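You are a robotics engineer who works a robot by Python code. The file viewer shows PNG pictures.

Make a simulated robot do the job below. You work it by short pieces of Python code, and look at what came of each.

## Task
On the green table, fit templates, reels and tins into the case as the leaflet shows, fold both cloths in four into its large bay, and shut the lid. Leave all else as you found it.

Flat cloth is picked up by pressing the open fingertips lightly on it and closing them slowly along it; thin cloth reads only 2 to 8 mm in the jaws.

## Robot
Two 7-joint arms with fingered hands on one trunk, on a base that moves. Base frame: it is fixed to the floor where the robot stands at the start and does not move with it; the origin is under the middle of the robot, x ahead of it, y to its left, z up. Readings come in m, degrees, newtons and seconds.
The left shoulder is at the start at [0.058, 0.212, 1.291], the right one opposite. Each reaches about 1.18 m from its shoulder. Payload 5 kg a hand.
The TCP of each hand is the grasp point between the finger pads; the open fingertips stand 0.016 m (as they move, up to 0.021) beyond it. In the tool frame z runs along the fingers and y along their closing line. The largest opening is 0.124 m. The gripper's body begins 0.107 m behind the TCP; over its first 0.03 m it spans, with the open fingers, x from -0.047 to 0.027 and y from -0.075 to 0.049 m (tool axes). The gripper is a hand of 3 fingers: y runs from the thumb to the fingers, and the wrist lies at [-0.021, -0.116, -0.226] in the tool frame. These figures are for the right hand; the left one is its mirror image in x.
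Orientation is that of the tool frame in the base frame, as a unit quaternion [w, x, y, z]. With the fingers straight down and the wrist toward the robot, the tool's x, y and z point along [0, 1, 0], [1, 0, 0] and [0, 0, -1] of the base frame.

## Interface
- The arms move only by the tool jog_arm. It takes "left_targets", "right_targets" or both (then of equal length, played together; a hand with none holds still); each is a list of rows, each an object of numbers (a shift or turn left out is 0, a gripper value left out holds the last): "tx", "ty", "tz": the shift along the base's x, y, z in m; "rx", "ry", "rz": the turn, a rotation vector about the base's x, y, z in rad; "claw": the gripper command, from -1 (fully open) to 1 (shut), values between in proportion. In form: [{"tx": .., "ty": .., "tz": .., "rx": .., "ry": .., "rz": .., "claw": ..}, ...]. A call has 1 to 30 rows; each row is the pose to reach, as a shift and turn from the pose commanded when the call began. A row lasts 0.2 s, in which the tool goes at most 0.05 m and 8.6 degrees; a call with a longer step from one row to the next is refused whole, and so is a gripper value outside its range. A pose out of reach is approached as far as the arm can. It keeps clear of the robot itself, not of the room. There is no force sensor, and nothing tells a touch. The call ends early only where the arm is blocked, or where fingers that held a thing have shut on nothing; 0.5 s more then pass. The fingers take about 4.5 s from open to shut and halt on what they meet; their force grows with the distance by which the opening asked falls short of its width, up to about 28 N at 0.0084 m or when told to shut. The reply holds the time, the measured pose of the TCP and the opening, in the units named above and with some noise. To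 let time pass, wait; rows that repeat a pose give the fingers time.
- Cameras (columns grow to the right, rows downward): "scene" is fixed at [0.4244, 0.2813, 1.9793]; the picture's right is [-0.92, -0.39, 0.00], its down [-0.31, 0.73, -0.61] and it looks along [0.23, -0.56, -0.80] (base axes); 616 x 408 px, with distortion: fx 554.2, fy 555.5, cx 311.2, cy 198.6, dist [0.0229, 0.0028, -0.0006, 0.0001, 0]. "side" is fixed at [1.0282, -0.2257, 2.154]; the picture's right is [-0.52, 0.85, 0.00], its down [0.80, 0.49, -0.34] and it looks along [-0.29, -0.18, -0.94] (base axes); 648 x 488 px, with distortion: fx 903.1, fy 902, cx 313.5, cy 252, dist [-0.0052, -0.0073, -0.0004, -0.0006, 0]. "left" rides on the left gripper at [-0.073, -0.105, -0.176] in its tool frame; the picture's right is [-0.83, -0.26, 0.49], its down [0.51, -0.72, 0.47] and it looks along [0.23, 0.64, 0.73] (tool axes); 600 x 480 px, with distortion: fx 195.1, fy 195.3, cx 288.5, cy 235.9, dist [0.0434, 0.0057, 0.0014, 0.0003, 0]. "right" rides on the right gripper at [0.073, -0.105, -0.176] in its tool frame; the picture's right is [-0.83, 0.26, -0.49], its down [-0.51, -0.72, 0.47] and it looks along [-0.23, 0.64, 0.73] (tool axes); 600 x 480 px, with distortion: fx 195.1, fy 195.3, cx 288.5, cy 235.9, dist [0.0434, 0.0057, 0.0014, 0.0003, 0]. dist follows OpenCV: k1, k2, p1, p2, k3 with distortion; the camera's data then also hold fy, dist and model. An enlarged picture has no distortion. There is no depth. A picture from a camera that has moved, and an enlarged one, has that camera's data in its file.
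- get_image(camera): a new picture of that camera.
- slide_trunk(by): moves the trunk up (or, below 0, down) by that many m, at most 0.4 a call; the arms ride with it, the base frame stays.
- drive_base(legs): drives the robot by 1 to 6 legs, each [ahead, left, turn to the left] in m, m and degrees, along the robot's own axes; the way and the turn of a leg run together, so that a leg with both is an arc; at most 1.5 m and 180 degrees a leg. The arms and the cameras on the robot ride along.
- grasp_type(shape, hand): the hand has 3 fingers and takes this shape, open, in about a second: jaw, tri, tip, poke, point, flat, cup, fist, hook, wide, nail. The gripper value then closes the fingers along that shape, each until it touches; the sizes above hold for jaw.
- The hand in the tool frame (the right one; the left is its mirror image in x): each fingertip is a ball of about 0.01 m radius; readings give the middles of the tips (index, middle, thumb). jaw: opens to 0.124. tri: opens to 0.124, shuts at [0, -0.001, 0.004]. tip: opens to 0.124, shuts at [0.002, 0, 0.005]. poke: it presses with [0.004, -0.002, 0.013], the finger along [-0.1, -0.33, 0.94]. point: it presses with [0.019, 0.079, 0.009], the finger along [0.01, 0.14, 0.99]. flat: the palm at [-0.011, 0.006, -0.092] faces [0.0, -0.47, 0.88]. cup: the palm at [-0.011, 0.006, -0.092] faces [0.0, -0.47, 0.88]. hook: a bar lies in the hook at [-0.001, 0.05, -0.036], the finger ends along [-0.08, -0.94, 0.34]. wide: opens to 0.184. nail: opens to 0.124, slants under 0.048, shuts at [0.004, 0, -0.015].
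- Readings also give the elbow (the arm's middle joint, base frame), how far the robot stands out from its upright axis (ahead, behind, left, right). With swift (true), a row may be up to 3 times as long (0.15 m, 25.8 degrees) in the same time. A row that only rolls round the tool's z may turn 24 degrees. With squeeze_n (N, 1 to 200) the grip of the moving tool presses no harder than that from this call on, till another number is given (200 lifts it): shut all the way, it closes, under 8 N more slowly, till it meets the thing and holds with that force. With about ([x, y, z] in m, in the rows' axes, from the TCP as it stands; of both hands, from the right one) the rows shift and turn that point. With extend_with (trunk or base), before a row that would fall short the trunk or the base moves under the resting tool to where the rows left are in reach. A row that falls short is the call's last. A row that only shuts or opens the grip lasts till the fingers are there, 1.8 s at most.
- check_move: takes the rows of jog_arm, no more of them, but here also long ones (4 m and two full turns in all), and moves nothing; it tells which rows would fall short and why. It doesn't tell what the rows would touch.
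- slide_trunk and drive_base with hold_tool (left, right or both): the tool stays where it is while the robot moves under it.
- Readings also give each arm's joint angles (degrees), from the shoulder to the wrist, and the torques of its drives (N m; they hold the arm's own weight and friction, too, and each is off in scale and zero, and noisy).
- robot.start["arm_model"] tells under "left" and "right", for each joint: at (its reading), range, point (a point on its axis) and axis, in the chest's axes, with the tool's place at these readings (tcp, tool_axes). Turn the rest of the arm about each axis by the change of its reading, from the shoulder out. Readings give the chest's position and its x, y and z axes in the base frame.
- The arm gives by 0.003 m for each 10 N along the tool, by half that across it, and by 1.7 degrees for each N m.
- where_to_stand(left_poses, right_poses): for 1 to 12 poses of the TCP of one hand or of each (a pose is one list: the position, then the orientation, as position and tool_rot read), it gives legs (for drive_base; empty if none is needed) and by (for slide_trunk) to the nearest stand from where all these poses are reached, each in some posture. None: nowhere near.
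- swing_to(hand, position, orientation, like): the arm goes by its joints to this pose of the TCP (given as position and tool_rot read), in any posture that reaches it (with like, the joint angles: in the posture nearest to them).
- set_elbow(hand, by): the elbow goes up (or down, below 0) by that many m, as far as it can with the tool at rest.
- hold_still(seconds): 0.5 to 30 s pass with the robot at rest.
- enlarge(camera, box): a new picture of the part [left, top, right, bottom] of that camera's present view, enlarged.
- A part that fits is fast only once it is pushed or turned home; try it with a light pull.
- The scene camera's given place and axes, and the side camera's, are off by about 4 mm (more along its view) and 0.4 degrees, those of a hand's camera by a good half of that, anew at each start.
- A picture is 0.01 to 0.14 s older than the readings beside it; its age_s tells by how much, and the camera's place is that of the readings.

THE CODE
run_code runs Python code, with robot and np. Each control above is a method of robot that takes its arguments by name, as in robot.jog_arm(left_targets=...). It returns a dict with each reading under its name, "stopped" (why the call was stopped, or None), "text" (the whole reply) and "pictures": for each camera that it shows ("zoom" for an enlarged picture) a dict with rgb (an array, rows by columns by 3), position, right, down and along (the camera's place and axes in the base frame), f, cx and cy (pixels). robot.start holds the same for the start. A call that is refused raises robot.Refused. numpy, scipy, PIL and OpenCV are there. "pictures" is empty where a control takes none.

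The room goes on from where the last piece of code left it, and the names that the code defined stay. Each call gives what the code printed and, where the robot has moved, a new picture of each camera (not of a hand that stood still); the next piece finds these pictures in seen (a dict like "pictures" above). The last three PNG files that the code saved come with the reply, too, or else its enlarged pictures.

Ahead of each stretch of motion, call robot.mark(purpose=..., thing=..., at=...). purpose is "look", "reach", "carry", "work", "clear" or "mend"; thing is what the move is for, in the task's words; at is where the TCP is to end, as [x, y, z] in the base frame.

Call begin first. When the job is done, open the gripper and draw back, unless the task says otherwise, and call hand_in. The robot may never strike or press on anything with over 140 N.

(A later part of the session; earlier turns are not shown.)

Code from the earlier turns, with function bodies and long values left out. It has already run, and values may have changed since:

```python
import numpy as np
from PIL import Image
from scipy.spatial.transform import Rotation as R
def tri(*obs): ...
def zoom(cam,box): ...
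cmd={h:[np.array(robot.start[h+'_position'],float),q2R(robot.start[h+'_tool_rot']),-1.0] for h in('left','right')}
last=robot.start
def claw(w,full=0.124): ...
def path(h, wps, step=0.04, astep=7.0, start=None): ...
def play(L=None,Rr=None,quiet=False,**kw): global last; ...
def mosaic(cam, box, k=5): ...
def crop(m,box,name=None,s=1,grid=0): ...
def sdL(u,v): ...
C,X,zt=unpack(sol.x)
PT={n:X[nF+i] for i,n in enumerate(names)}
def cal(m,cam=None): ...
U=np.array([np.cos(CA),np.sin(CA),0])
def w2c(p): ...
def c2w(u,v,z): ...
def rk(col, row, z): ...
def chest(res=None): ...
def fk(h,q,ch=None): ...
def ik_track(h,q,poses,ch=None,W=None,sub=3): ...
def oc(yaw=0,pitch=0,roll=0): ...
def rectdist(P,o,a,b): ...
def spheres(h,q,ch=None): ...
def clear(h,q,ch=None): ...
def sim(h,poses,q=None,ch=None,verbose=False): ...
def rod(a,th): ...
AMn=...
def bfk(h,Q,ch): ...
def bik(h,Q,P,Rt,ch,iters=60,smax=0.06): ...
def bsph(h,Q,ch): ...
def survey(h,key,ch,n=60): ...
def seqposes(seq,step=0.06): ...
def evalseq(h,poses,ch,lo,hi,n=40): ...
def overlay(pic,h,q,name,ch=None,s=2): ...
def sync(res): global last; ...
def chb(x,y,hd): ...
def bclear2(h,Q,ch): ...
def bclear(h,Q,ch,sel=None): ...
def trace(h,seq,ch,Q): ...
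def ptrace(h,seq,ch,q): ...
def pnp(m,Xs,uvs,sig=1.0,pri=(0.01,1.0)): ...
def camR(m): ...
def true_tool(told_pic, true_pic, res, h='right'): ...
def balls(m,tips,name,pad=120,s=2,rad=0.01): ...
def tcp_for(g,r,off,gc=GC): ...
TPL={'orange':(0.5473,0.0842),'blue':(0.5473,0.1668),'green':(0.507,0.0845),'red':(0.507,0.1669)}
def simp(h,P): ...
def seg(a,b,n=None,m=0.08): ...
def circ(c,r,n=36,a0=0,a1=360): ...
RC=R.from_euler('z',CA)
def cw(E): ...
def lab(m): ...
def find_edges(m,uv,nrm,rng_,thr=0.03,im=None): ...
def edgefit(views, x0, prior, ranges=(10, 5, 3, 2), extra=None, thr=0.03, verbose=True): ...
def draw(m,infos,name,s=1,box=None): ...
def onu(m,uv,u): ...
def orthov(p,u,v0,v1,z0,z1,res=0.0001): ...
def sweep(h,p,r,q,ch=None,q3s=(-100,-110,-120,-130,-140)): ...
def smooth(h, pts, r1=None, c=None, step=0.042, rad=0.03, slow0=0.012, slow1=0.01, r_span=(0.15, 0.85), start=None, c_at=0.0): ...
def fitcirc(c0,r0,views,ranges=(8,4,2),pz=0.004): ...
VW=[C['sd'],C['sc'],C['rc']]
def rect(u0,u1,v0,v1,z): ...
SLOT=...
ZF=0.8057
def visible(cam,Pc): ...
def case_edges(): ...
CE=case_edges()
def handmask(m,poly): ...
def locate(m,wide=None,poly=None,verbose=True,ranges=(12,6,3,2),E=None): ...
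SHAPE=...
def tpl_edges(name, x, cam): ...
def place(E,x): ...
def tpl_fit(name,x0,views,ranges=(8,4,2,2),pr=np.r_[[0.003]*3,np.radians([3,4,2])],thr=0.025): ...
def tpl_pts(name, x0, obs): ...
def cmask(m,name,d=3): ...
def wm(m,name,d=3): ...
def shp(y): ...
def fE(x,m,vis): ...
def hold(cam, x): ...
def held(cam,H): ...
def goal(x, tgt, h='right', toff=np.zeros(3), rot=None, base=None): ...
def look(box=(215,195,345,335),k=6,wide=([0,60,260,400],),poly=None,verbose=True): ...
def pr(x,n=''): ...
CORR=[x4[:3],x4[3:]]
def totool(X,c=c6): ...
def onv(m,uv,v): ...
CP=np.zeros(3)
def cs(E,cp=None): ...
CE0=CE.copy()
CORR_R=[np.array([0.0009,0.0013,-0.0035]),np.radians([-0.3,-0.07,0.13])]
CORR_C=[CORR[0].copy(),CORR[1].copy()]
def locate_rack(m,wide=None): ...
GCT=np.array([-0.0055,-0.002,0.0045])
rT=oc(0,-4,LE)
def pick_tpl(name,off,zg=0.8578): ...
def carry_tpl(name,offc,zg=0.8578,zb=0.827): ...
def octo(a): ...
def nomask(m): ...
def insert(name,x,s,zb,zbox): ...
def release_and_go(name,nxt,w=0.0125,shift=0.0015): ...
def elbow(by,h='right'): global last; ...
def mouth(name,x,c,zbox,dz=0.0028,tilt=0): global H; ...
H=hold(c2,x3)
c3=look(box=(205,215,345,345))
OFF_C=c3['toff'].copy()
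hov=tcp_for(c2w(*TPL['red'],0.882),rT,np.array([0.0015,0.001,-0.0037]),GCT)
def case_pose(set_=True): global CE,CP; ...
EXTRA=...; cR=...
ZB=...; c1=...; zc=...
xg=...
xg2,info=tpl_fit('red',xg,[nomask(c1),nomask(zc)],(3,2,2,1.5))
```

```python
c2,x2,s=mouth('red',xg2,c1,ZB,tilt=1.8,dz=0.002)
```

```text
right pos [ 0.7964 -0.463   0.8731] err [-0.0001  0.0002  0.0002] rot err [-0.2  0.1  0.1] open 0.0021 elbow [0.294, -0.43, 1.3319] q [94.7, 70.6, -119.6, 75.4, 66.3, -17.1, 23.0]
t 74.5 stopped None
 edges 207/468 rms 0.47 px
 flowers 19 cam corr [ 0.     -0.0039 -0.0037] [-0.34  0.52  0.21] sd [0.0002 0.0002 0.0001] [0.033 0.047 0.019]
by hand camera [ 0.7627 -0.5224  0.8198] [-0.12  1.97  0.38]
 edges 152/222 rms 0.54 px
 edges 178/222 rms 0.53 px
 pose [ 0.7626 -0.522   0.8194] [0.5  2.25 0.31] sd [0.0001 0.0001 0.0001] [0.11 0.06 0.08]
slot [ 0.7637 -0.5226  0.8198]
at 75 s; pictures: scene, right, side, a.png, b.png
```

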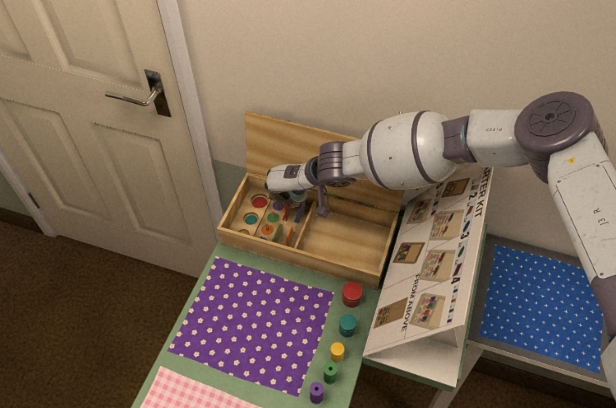

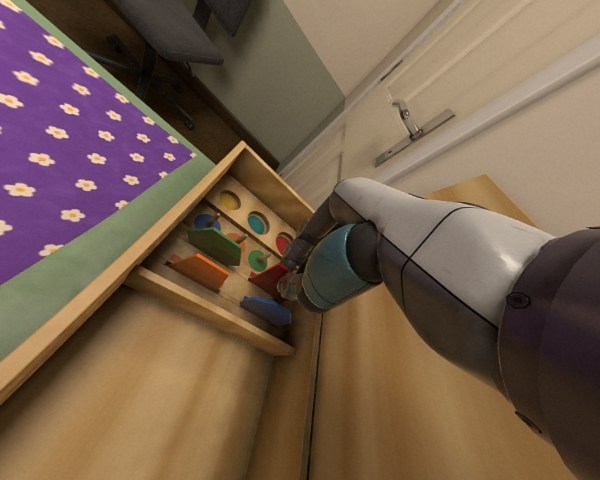

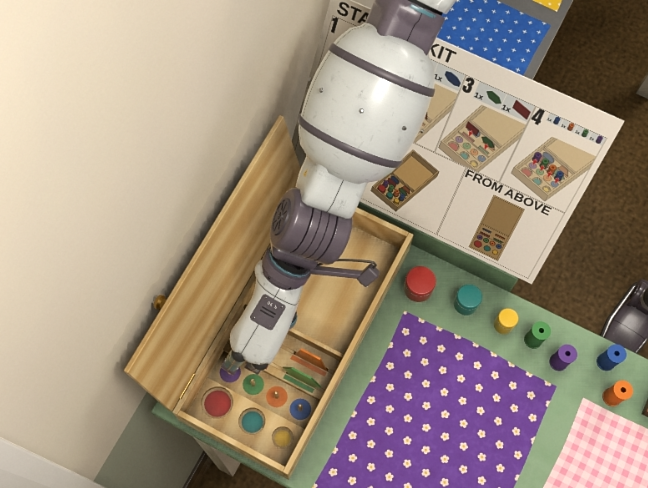

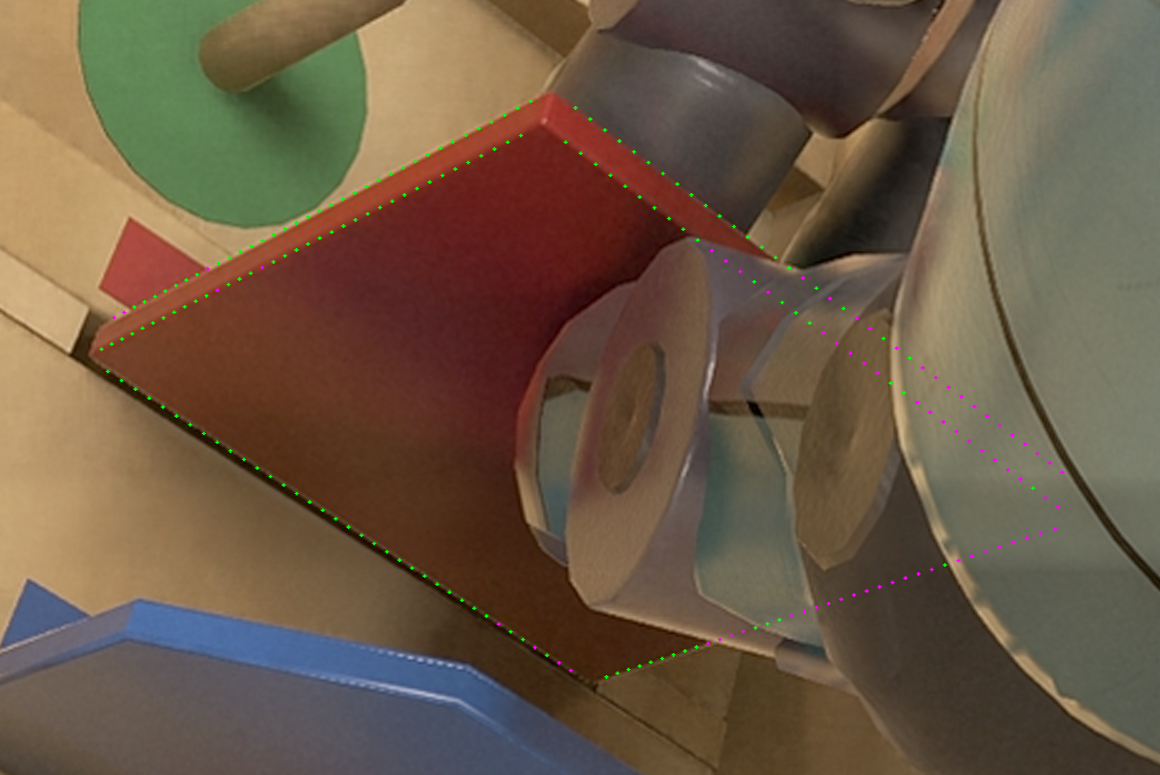

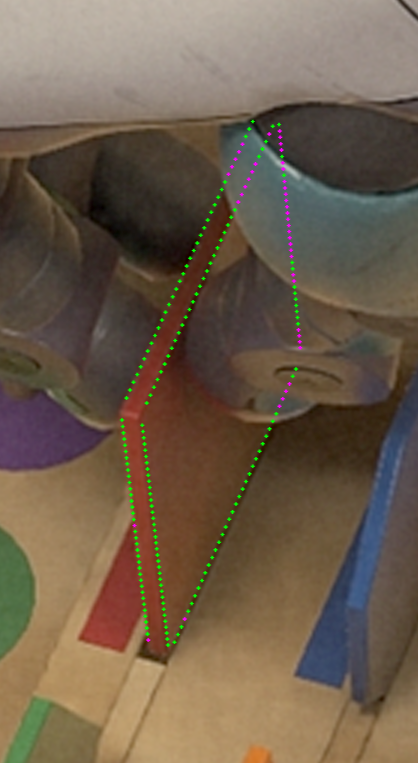

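```python
p0=cmd['right'][0];d=RC.apply([s[0]+0.0002-x2[0],s[1]-x2[1],-0.0004])
robot.mark(purpose='carry',thing='red template',at=(p0+d-[0,0,0.009]).tolist())
play(None,path('right',[dict(p=p0+d)]))
c2=look(box=(205,215,345,345));x2=held(c2,H);pr(x2,'by hand camera');z=cal(zoom('scene',ZB),'scene')
x3,info=tpl_fit('red',x2,[nomask(c2),nomask(z)],(3,2,1.5));x2=(x2+x3)/2
if abs(x2[0]-s[0]-0.0001)<0.0005 and abs(x2[1]-s[1])<0.0008:
    p0=cmd['right'][0];d=RC.apply([s[0]+0.0001-x2[0],s[1]-x2[1],0])*0.5
    res=play(None,path('right',[dict(p=p0+d-[0,0,0.004],n=2)]))
    if res['right_position'][2]-cmd['right'][0][2]<0.0012:
        res=play(None,path('right',[dict(p=p0+d+[0,0,0.8098-x2[2]],n=2)]))
    c3=look(box=(205,215,345,345));x2=held(c3,H);pr(x2,'by hand camera, no slip');z=cal(zoom('scene',ZB),'scene')
    x3,info=tpl_fit('red',x2,[nomask(c3),nomask(z)],(3,2,1.5))
    uv=info[0][0];draw(c3,[info[0]],'a.png',s=2.5,box=[*(uv.min(0)-40),*(uv.max(0)+40)]);uv=info[1][0];draw(z,[info[1]],'b.png',s=3,box=[*(uv.min(0)-40),*(uv.max(0)+60)])
    print('tips',w2c(c3['tool'][0]+c3['tool'][1].apply(last['right_fingertips'])))
```

```text
right pos [ 0.7975 -0.4635  0.8727] err [-0.0002 -0.      0.0002] rot err [-0.2  0.1  0.2] open 0.0021 elbow [0.2951, -0.429, 1.3319] q [94.7, 70.4, -119.7, 75.1, 66.7, -17.0, 22.7]
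t 74.9 stopped None
 edges 209/470 rms 0.46 px
 flowers 17 cam corr [-0.     -0.0039 -0.0037] [-0.34  0.49  0.21] sd [0.0002 0.0002 0.0002] [0.034 0.052 0.021]
by hand camera [ 0.764  -0.523   0.8195] [-0.1   1.94  0.39]
 edges 147/222 rms 0.54 px
 edges 182/222 rms 0.51 px
 pose [ 0.7634 -0.5221  0.8199] [0.59 2.15 0.47] sd [0.0001 0.0001 0.0001] [0.12 0.06 0.08]
right pos [ 0.7974 -0.4636  0.8684] err [-0.0004 -0.0001 -0.0001] rot err [-0.2  0.1  0.1] open 0.0021 elbow [0.297, -0.428, 1.3299] q [94.1, 70.2, -119.5, 74.7, 66.4, -16.6, 23.1]
t 75.7 stopped None
right pos [ 0.7977 -0.4641  0.8623] err [-0.0001 -0.0006 -0.0003] rot err [-0.2  0.1  0.1] open 0.0021 elbow [0.2989, -0.4269, 1.327] q [93.4, 69.8, -119.4, 74.2, 66.0, -16.0, 23.6]
t 76.5 stopped None
 edges 186/462 rms 0.45 px
 flowers 16 cam corr [-0.     -0.0039 -0.0037] [-0.34  0.53  0.21] sd [0.0002 0.0002 0.0002] [0.036 0.05  0.023]
by hand camera, no slip [ 0.764  -0.5234  0.8089] [-0.1   1.96  0.35]
 edges 102/173 rms 0.58 px
 edges 140/181 rms 0.52 px
 pose [ 0.7633 -0.5228  0.808 ] [1.02 3.16 0.3 ] sd [0.0002 0.0002 0.0002] [0.26 0.27 0.1 ]
tips [[ 0.7741 -0.511   0.8517]
 [ 0.774  -0.5326  0.8571]
 [ 0.7563 -0.5179  0.8547]]
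at 76 s; pictures: scene, right, side, a.png, b.png
```

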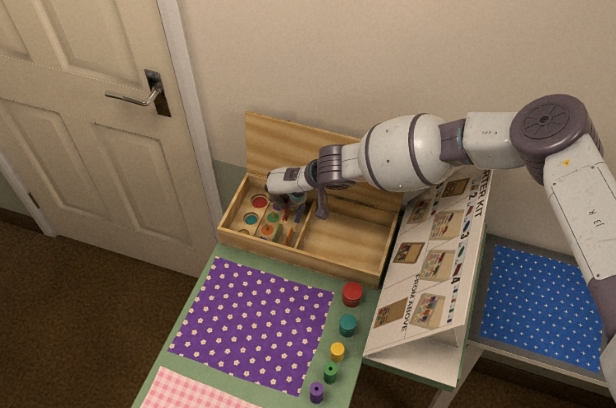

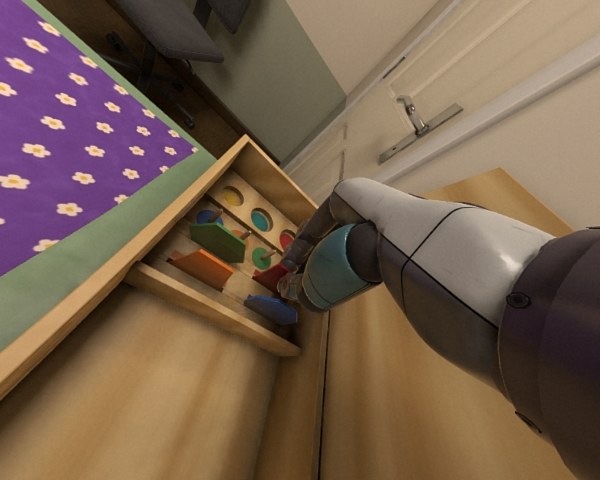

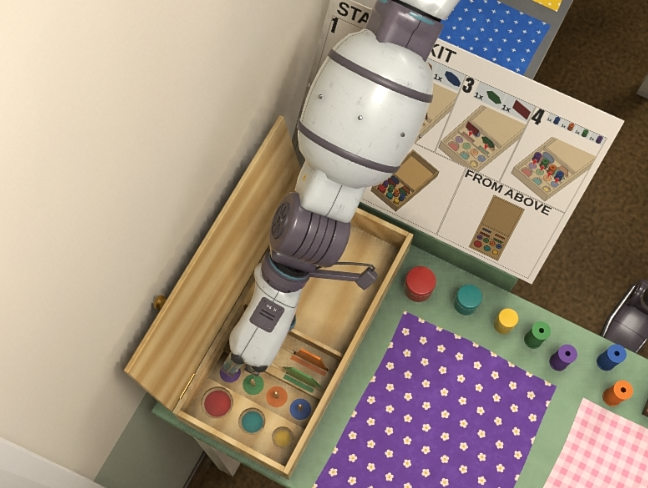

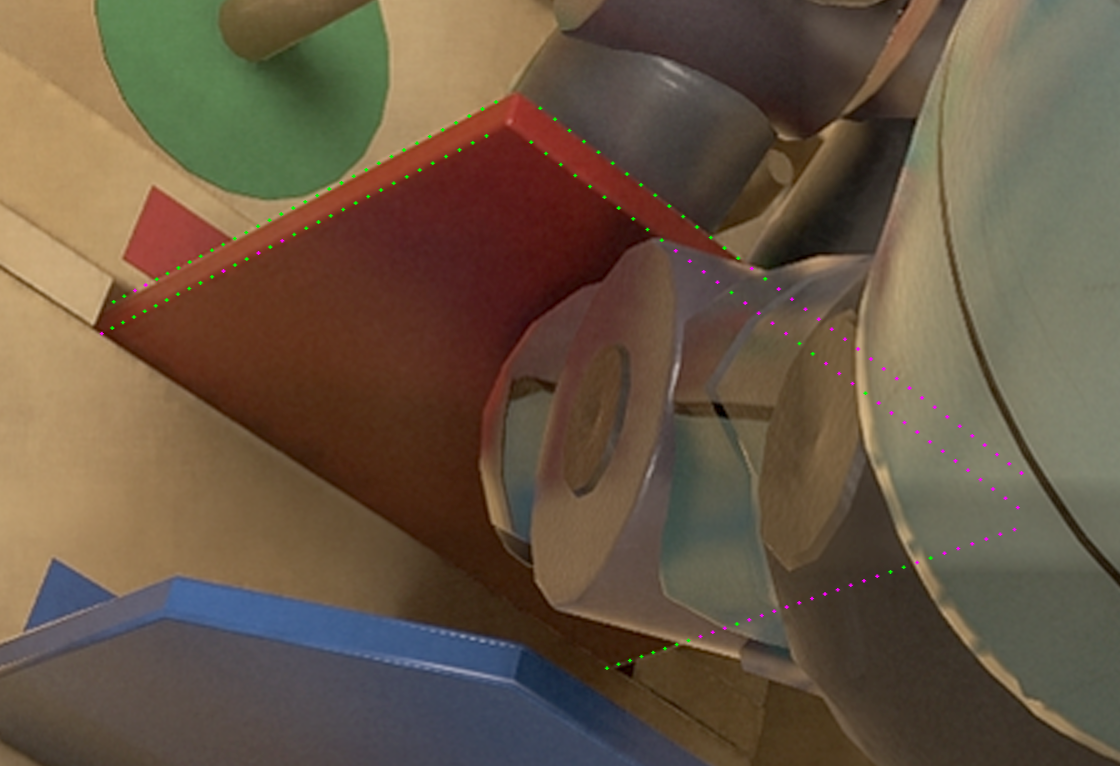

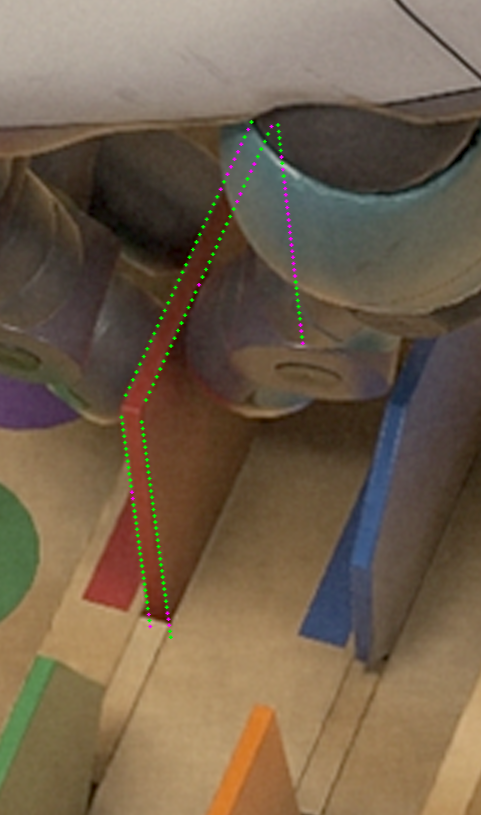

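```python
def cyl_edges(cam,x,r,h,n=48,full_top=True,rh=None):
    # x: bottom centre (case frame) + rotation vector; visible outline of an upright cylinder in its own frame
    Q=R.from_rotvec(x[3:6]);o=Q.inv().apply(w2c(cam['position'])-x[:3]);az=np.degrees(np.arctan2(o[1],o[0]));hw=np.degrees(np.arccos(min(0.99,r/np.hypot(o[0],o[1]))))
    E=[circ((0,0,h),r,n),circ((0,0,0),r,n//2,az-hw+5,az+hw-5)]
    if rh: E.append(circ((0,0,h),rh,16))
    return np.vstack(E),az,hw
REEL={};TIN={}
for n in('blue','orange','purple','green'):
    c0=w2c(PT['hole_'+n]);vs=[C['sd'],C['lc']] if n in('blue','orange') else [C['sd'],C['sc'],C['rc']]
    x,s_,i=fitcirc(c0,0.0155,vs,(4,3,2),pz=0.001);xh,s_,i=fitcirc(x[:3],0.0045,vs,(3,2),pz=0.0005);REEL[n]=x;print(n,x,'hole',xh)
for n,a,b,c_,r in(('red',sdL(522,1043),(1090,937),(749,640),0.022),('teal',sdL(715,1104),(1067,1089),(538,574),0.018),('yellow',sdL(871,1191),(1014,1225),(362,484),0.014)):
    X_,e=tri((C['sd'],*a),(C['sc'],*b),(C['rc'],*c_));x,s_,i=fitcirc(w2c(X_)-[0,0,0.001],r,VW,(4,3,2),pz=0.002);TIN[n]=x;print(n,w2c(X_),x)
X_,e=tri((c3,*(np.array([575,78]))),(z,213,168));print('index 2nd knuckle',totool(X_,c3),e)
X_,e=tri((c3,486,212),(z,253,206));print('index knuckle',totool(X_,c3),e,last['right_fingertips'])
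cc=crop(C['rc'],[280,420,860,760],s=2);Image.fromarray(cc['rgb']).save('a.png');Image.fromarray(z['rgb']).save('b.png')
```

```text
blue [ 0.5172 -0.0417  0.8507  0.0146] hole [ 0.5172 -0.0417  0.8521  0.0039]
orange [ 0.564  -0.0136  0.8507  0.0145] hole [ 0.5638 -0.0136  0.8521  0.0039]
purple [ 0.5513 -0.106   0.852   0.0141] hole [ 0.5512 -0.1061  0.8522  0.0039]
green [ 0.537  -0.1543  0.8521  0.0141] hole [ 0.5369 -0.1544  0.8522  0.0039]
red [ 0.5451 -0.3472  0.836 ] [ 0.5456 -0.3477  0.837   0.0223]
teal [ 0.5333 -0.2713  0.8376] [ 0.5329 -0.2715  0.839   0.0183]
yellow [ 0.5372 -0.2047  0.8372] [ 0.5372 -0.2049  0.8389  0.0149]
index 2nd knuckle [ 0.0126  0.0397 -0.0351] [0.0059, 0.0059]
index knuckle [ 0.0122  0.0234 -0.0092] [0.0052, 0.0052] [[0.0079, 0.0081, 0.0053], [-0.0144, 0.0083, 0.0045], [0.0003, -0.0095, 0.0028]]
at 76 s; pictures: a.png, b.png
```

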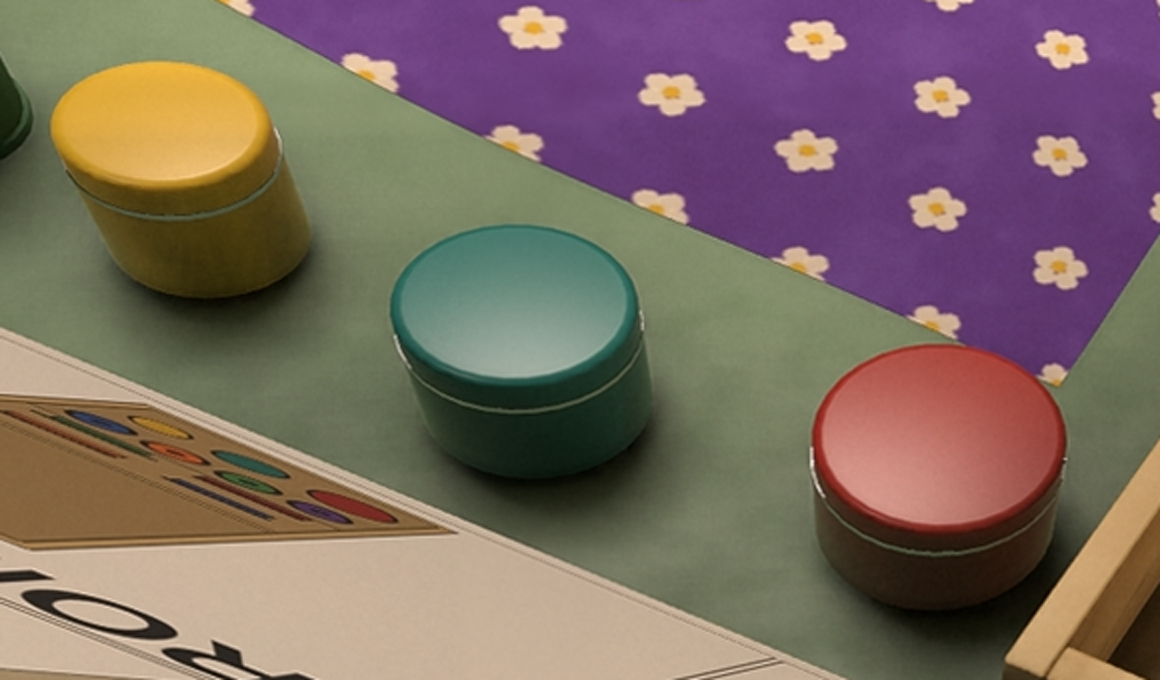

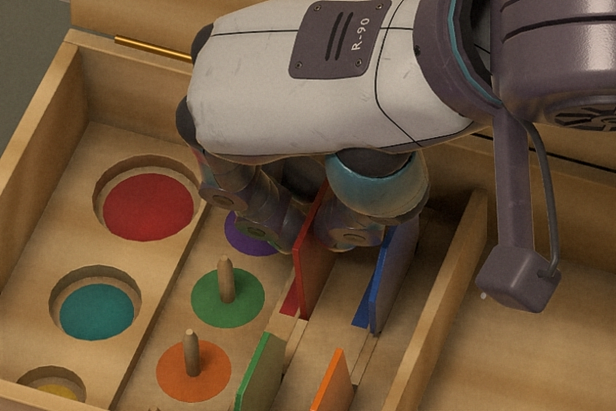

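```python
def clr_at(u,v,z,yaw,pitch,lean,q3=-119,ch=None,q=None):
    r=oc(yaw,pitch,lean);p=tcp_for(c2w(u,v,z),r,np.zeros(3),GCT)
    o=sweep('right',p,r,q or [90,50,-120,130,25,-85,105],ch=ch,q3s=(q3,))[0];return o
for n,(u,v,z) in(('orange',(0.564,-0.0136,0.843)),('blue',(0.517,-0.042,0.843)),('purple',(0.551,-0.106,0.843)),('green',(0.537,-0.154,0.843)),('yellow',(0.537,-0.205,0.831)),('teal',(0.533,-0.2715,0.831)),('red',(0.5456,-0.3477,0.831))):
    for lean in(-4,-10,-18):
        print(n,lean,' | '.join('%d: %.3f q6 %.0f q7 %.0f%s'%(yaw,o[1][1],o[2][5],o[2][6],'' if o[3]<0.001 else ' X') for yaw in(20,0,-25,-50,-75,-95) for o in[clr_at(u,v,z,yaw,-2,lean)]))
```

```text
orange -4 20: -0.003 q6 -51 q7 78 | 0: 0.005 q6 -69 q7 96 | -25: 0.032 q6 -88 q7 118 | -50: 0.073 q6 -99 q7 141 | -75: 0.092 q6 -103 q7 162 | -95: 0.103 q6 -101 q7 172 X
orange -10 20: -0.003 q6 -59 q7 77 | 0: 0.013 q6 -77 q7 94 | -25: 0.050 q6 -93 q7 116 | -50: 0.084 q6 -102 q7 138 | -75: 0.097 q6 -103 q7 157 | -95: 0.105 q6 -102 q7 171
orange -18 20: -0.001 q6 -69 q7 75 | 0: 0.024 q6 -86 q7 92 | -25: 0.069 q6 -100 q7 113 | -50: 0.089 q6 -105 q7 134 | -75: 0.101 q6 -104 q7 152 | -95: 0.107 q6 -102 q7 164
blue -4 20: -0.041 q6 -50 q7 77 | 0: -0.035 q6 -69 q7 95 | -25: -0.010 q6 -89 q7 117 | -50: 0.029 q6 -101 q7 141 | -75: 0.071 q6 -105 q7 163 | -95: 0.093 q6 -102 q7 172 X
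blue -10 20: -0.041 q6 -58 q7 76 | 0: -0.031 q6 -77 q7 93 | -25: 0.003 q6 -95 q7 115 | -50: 0.050 q6 -104 q7 138 | -75: 0.083 q6 -105 q7 159 | -95: 0.096 q6 -103 q7 172 X
blue -18 20: -0.045 q6 -69 q7 74 | 0: -0.020 q6 -87 q7 91 | -25: 0.025 q6 -102 q7 113 | -50: 0.071 q6 -107 q7 135 | -75: 0.090 q6 -106 q7 154 | -95: 0.098 q6 -103 q7 166
purple -4 20: -0.028 q6 -40 q7 70 | 0: -0.025 q6 -58 q7 90 | -25: -0.009 q6 -79 q7 111 | -50: 0.026 q6 -94 q7 133 | -75: 0.065 q6 -100 q7 154 | -95: 0.092 q6 -101 q7 169
purple -10 20: -0.030 q6 -47 q7 70 | 0: -0.023 q6 -66 q7 88 | -25: 0.004 q6 -85 q7 109 | -50: 0.043 q6 -97 q7 130 | -75: 0.081 q6 -101 q7 150 | -95: 0.097 q6 -101 q7 164
purple -18 20: -0.034 q6 -58 q7 70 | 0: -0.018 q6 -76 q7 86 | -25: 0.021 q6 -93 q7 106 | -50: 0.064 q6 -102 q7 127 | -75: 0.093 q6 -103 q7 145 | -95: 0.101 q6 -102 q7 157
green -4 20: -0.042 q6 -34 q7 65 | 0: -0.043 q6 -52 q7 87 | -25: -0.027 q6 -74 q7 108 | -50: 0.003 q6 -90 q7 129 | -75: 0.040 q6 -98 q7 150 | -95: 0.065 q6 -100 q7 165
green -10 20: -0.045 q6 -41 q7 67 | 0: -0.041 q6 -60 q7 85 | -25: -0.018 q6 -81 q7 106 | -50: 0.019 q6 -94 q7 126 | -75: 0.057 q6 -100 q7 146 | -95: 0.074 q6 -101 q7 160
green -18 20: -0.052 q6 -52 q7 68 | 0: -0.037 q6 -71 q7 83 | -25: -0.003 q6 -89 q7 103 | -50: 0.039 q6 -99 q7 123 | -75: 0.075 q6 -102 q7 141 | -95: 0.085 q6 -102 q7 154
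yellow -4 20: -0.050 q6 -27 q7 60 | 0: -0.052 q6 -45 q7 84 | -25: -0.040 q6 -67 q7 105 | -50: -0.014 q6 -84 q7 125 | -75: 0.021 q6 -94 q7 145 | -95: 0.048 q6 -97 q7 159
yellow -10 20: -0.053 q6 -34 q7 64 | 0: -0.053 q6 -53 q7 83 | -25: -0.031 q6 -74 q7 102 | -50: 0.002 q6 -89 q7 122 | -75: 0.038 q6 -96 q7 141 | -95: 0.061 q6 -98 q7 155
yellow -18 20: -0.059 q6 -44 q7 66 | 0: -0.050 q6 -63 q7 81 | -25: -0.020 q6 -83 q7 100 | -50: 0.019 q6 -95 q7 118 | -75: 0.055 q6 -99 q7 136 | -95: 0.075 q6 -100 q7 148
teal -4 20: -0.046 q6 -19 q7 46 | 0: -0.049 q6 -36 q7 78 | -25: -0.050 q6 -58 q7 100 | -50: -0.026 q6 -77 q7 119 | -75: 0.006 q6 -89 q7 138 | -95: 0.030 q6 -94 q7 152
teal -10 20: -0.051 q6 -25 q7 56 | 0: -0.050 q6 -44 q7 78 | -25: -0.043 q6 -65 q7 98 | -50: -0.015 q6 -82 q7 116 | -75: 0.019 q6 -92 q7 134 | -95: 0.044 q6 -95 q7 148
teal -18 20: -0.059 q6 -34 q7 62 | 0: -0.058 q6 -54 q7 77 | -25: -0.033 q6 -75 q7 95 | -50: 0.002 q6 -89 q7 112 | -75: 0.038 q6 -96 q7 129 | -95: 0.058 q6 -98 q7 142
red -4 20: -0.044 q6 -12 q7 15 | 0: -0.044 q6 -26 q7 68 | -25: -0.047 q6 -48 q7 94 | -50: -0.024 q6 -68 q7 112 | -75: 0.002 q6 -82 q7 130 | -95: 0.025 q6 -89 q7 144
red -10 20: -0.046 q6 -16 q7 39 | 0: -0.046 q6 -34 q7 71 | -25: -0.043 q6 -56 q7 92 | -50: -0.017 q6 -74 q7 109 | -75: 0.014 q6 -86 q7 126 | -95: 0.039 q6 -91 q7 139
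red -18 20: -0.054 q6 -24 q7 54 | 0: -0.053 q6 -44 q7 72 | -25: -0.031 q6 -65 q7 89 | -50: -0.001 q6 -81 q7 105 | -75: 0.031 q6 -90 q7 121 | -95: 0.051 q6 -94 q7 133
at 76 s; pictures: none, as the robot has not moved
```

```python
def simp(h,P,q=None):
    ch=chest();Q=np.array([q if q is not None else last[h+'_joint angles']],float);cl=[];rg=AMn[h]['rg'];rg0=rg.copy();mg=[];em=0
    lim=max(121,abs(Q[0,2]))
    for p,r,_ in P:
        lim=max(121,lim-0.7);rg[2]=[-lim,lim]
        Q,e=bik(h,Q,p[None],r.as_matrix()[None],ch,iters=14,smax=0.02);cl.append(bclear2(h,Q,ch)[0]);mg.append(np.minimum(Q[0]-rg0[:,0],rg0[:,1]-Q[0]));em=max(em,e[0])
    rg[:]=rg0
    cl=np.array(cl);mg=np.array(mg).min(0);simp.q=Q[0];simp.cl=cl
    print('sim',h,'clear',cl.min(0).round(3),'at',cl.argmin(0),'of',len(P),'margin %.0f j%d'%(mg.min(),mg.argmin()+1),'err %.4f'%em,'q',Q[0].round(0))
    return cl.min()>0.012 and em<0.002
GR=np.array([-0.004,0.0010,0.004])   # reel axis in the tool frame at the height of the finger tips
RP={'blue':(0.5172,-0.0417,-55),'orange':(0.5638,-0.0136,-35),'purple':(0.5512,-0.1061,-50),'green':(0.5369,-0.1544,-68)}
OFF_R=np.array([0.001,0.0,-0.0035])
def reel_pose(n,z,off,lean=-10): 
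    u,v,yw=RP[n];r=oc(yw,-2,lean);return tcp_for(c2w(u,v,z),r,off,GR),r
hov,rr=reel_pose('blue',0.872,OFF_R)
p0=cmd['right'][0]+0.001*U
P=smooth('right',[[p0[0],p0[1],0.92],[hov[0],hov[1],0.92],hov],r1=rr,c=claw(0.044),c_at=0.15,slow0=0.008,step=0.046,r_span=(0.12,0.7))
ok=simp('right',P);simp('right',path('right',[dict(p=hov-[0,0,0.028])],start=P[-1]),simp.q)
if ok:
    robot.mark(purpose='clear',thing='red template',at=(p0+[0,0,0.05]).tolist())
    play(None,path('right',[dict(p=p0,c=claw(0.0125)),dict(n=2)]),quiet=True)
    P=smooth('right',[[p0[0],p0[1],0.92],[hov[0],hov[1],0.92],hov],r1=rr,c=claw(0.044),c_at=0.15,slow0=0.008,step=0.046,r_span=(0.12,0.7))
    robot.mark(purpose='reach',thing='blue reel',at=hov.tolist())
    res=play(None,P);print(res['right_fingertips'],bclear2('right',np.array([res['right_joint angles']]),chest()))
    EXTRA+=[((0.762,-0.551,0.81),(0.765,-0.495,0.862))]
    a=case_pose();zc=cal(zoom('scene',[235,180,338,248]),'scene');u,v,_=SLOT['red'];x0=np.r_[cs([u,v,ZF])[0],0,0,CP[2]]
    xo,info=tpl_fit('red',x0,[a,zc],(6,3,2));print(x0[:3]);draw(a,[info[0]],'b.png')
    Mr=mosaic('right',[190,190,380,370],5);Mr['read']=dict(last);Image.fromarray(Mr['rgb']).save('a.png')
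```

```text
sim right clear [0.085 0.041 0.059 0.196] at [ 5 18  0 18] of 19 margin 2 j6 err 0.0000 q [  80.   47. -110.  131.   39. -111.  138.]
sim right clear [0.211 0.032 0.241 0.17 ] at [0 0 0 0] of 1 margin 6 j6 err 0.0000 q [  78.   46. -111.  128.   37. -109.  138.]
right pos [ 0.5204 -0.0059  0.8787] err [-0.0003 -0.0005 -0.    ] rot err [-0.1  0.1  0.2] open 0.0444 elbow [0.442, -0.3129, 1.252] q [83.2, 46.4, -113.2, 130.7, 40.7, -109.4, 139.8]
t 81.7 stopped None
[[0.0093, 0.032, 0.0048], [-0.0168, 0.0323, 0.0047], [-0.0011, -0.0323, 0.0032]] [[0.2097 0.0525 0.2533 0.1973]]
 edges 643/644 rms 0.25 px
case shift [-0.0013  0.0003] turn 0.14
 edges 74/176 rms 0.39 px
 edges 86/173 rms 0.52 px
 pose [ 0.7637 -0.5225  0.8063] [0.11 1.76 0.19] sd [0.0001 0.0002 0.0002] [0.36 0.16 0.13]
[ 0.7637 -0.5226  0.8057]
at 82 s; pictures: scene, right, side, b.png, a.png
```

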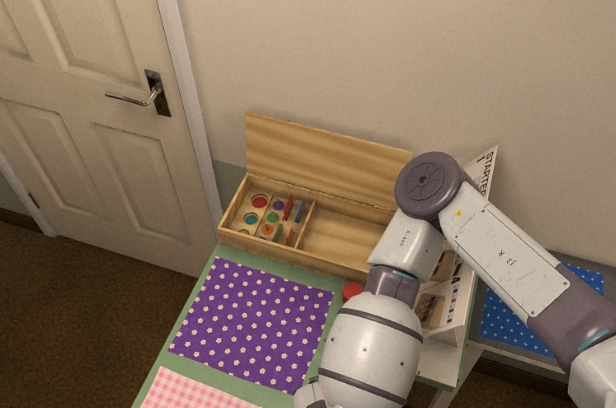

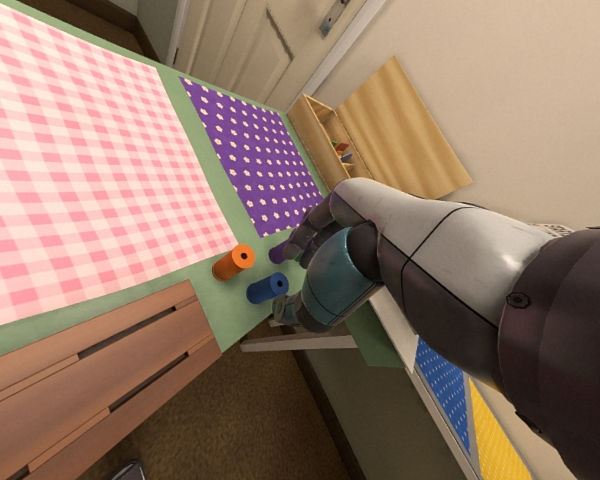

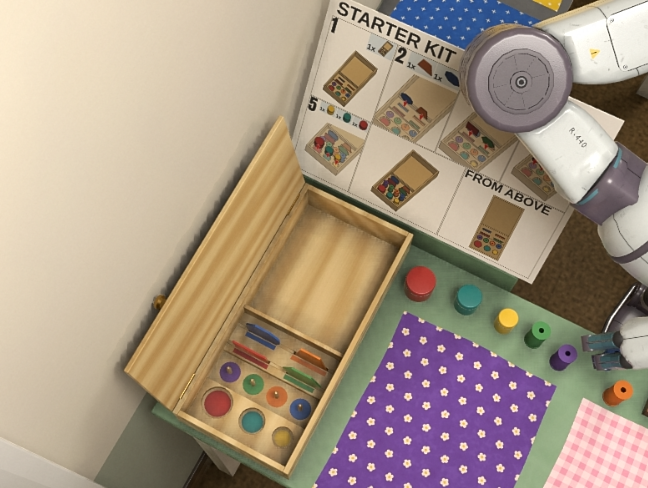

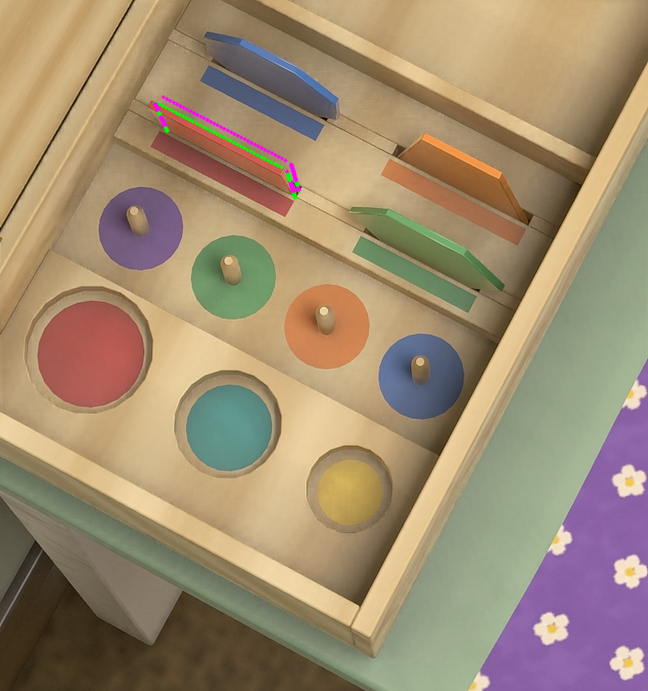

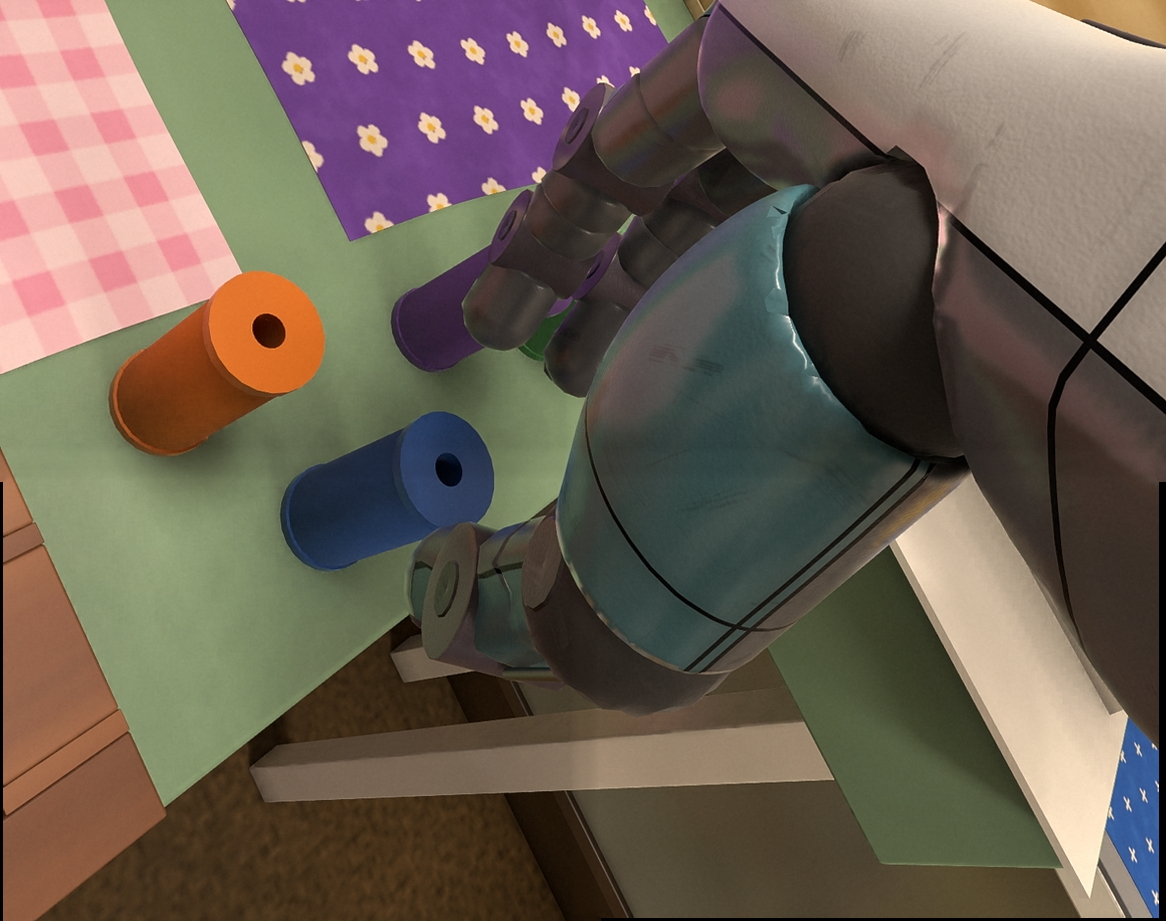

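```python
xo,info=tpl_fit('red',x0+[-0.0005,0,0,0,0.1,0],[a,zc],(4,3,2));draw(a,[info[0]],'b.png')
def locate_tab(m,E,wide=None,corr=None):
    CORR[0],CORR[1]=corr or CORR_R
    c,x,inf=locate(m,wide,E=E,ranges=(12,6,3,2));c['inf']=inf;c['read']=m['read']
    pt,rt=true_tool(m,c,m['read']);c['toff']=pt-m['read']['right_position'];c['tool']=(pt,rt);print('tool off',c['toff'],'tips',w2c(pt+rt.apply(m['read']['right_fingertips'])).round(4).tolist())
    return c
def reelE(ns): return np.vstack([circ((*RP[n][:2],0.8522),r,k) for n in ns for r,k in((0.014,40),(0.0039,16))])
cR=locate_tab(Mr,reelE(['blue','orange']),[zoom('right',[170,70,340,240])]);draw(cR,[cR['inf']],'a.png',box=[0,100,800,700])
```

```text
edges 161/176 rms 0.58 px
 edges 138/149 rms 0.36 px
 pose [ 0.7631 -0.5237  0.8063] [-0.03  5.27  0.17] sd [0.0001 0.0002 0.0002] [0.31 0.13 0.1 ]
 edges 71/112 rms 0.22 px
 flowers 81 cam corr [ 0.0025  0.0014 -0.003 ] [-0.24  0.05  0.15] sd [0.0001 0.0001 0.0001] [0.015 0.018 0.01 ]
tool off [ 0.0027  0.0007 -0.0024] tips [[0.5472, -0.0596, 0.8712], [0.5263, -0.0745, 0.876], [0.5018, -0.0128, 0.8722]]
at 82 s; pictures: b.png, a.png
```

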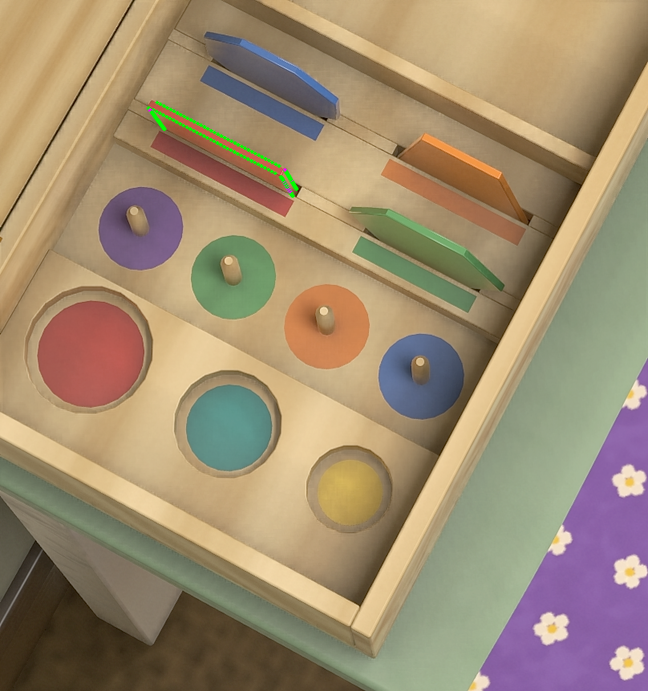

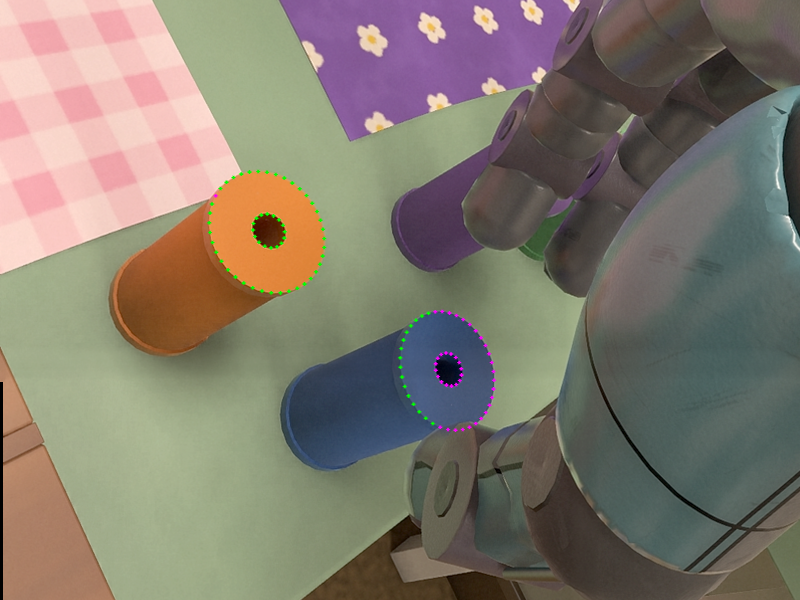

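```python
GR=np.array([-0.005,0.0015,0.004])
def pick_reel(n,off,lean=-10,z=0.8435):
    gp,rr=reel_pose(n,z,off,lean)
    P=path('right',[dict(p=gp,r=rr,n=3)])
    if not simp('right',P): return False
    robot.mark(purpose='reach',thing=n+' reel',at=gp.tolist())
    play(None,P,quiet=True)
    res=play(None,path('right',[dict(c=1.0)]),squeeze_n=10);print(res['right_fingertips']);return True
pick_reel('blue',cR['toff'])
Mr=mosaic('right',[220,215,340,330],6);Mr['read']=dict(last);Image.fromarray(Mr['rgb']).save('a.png')
zs=cal(zoom('side',[560,320,648,386]),'side');Image.fromarray(zs['rgb']).save('b.png')
```

```text
sim right clear [0.211 0.042 0.249 0.169] at [0 2 2 2] of 3 margin 6 j6 err 0.0000 q [  81.   45. -115.  128.   38. -107.  141.]
right pos [ 0.5194 -0.0054  0.8488] err [-0.0001 -0.0004 -0.0001] rot err [-0.1  0.1  0.2] open 0.0189 elbow [0.4399, -0.3081, 1.235] q [80.5, 45.6, -113.9, 128.2, 38.0, -107.7, 140.1]
t 85.0 stopped None
[[0.0089, 0.016, 0.0044], [-0.0159, 0.0159, 0.0048], [-0.0002, -0.0232, 0.0032]]
at 85 s; pictures: scene, right, side, a.png, b.png
```

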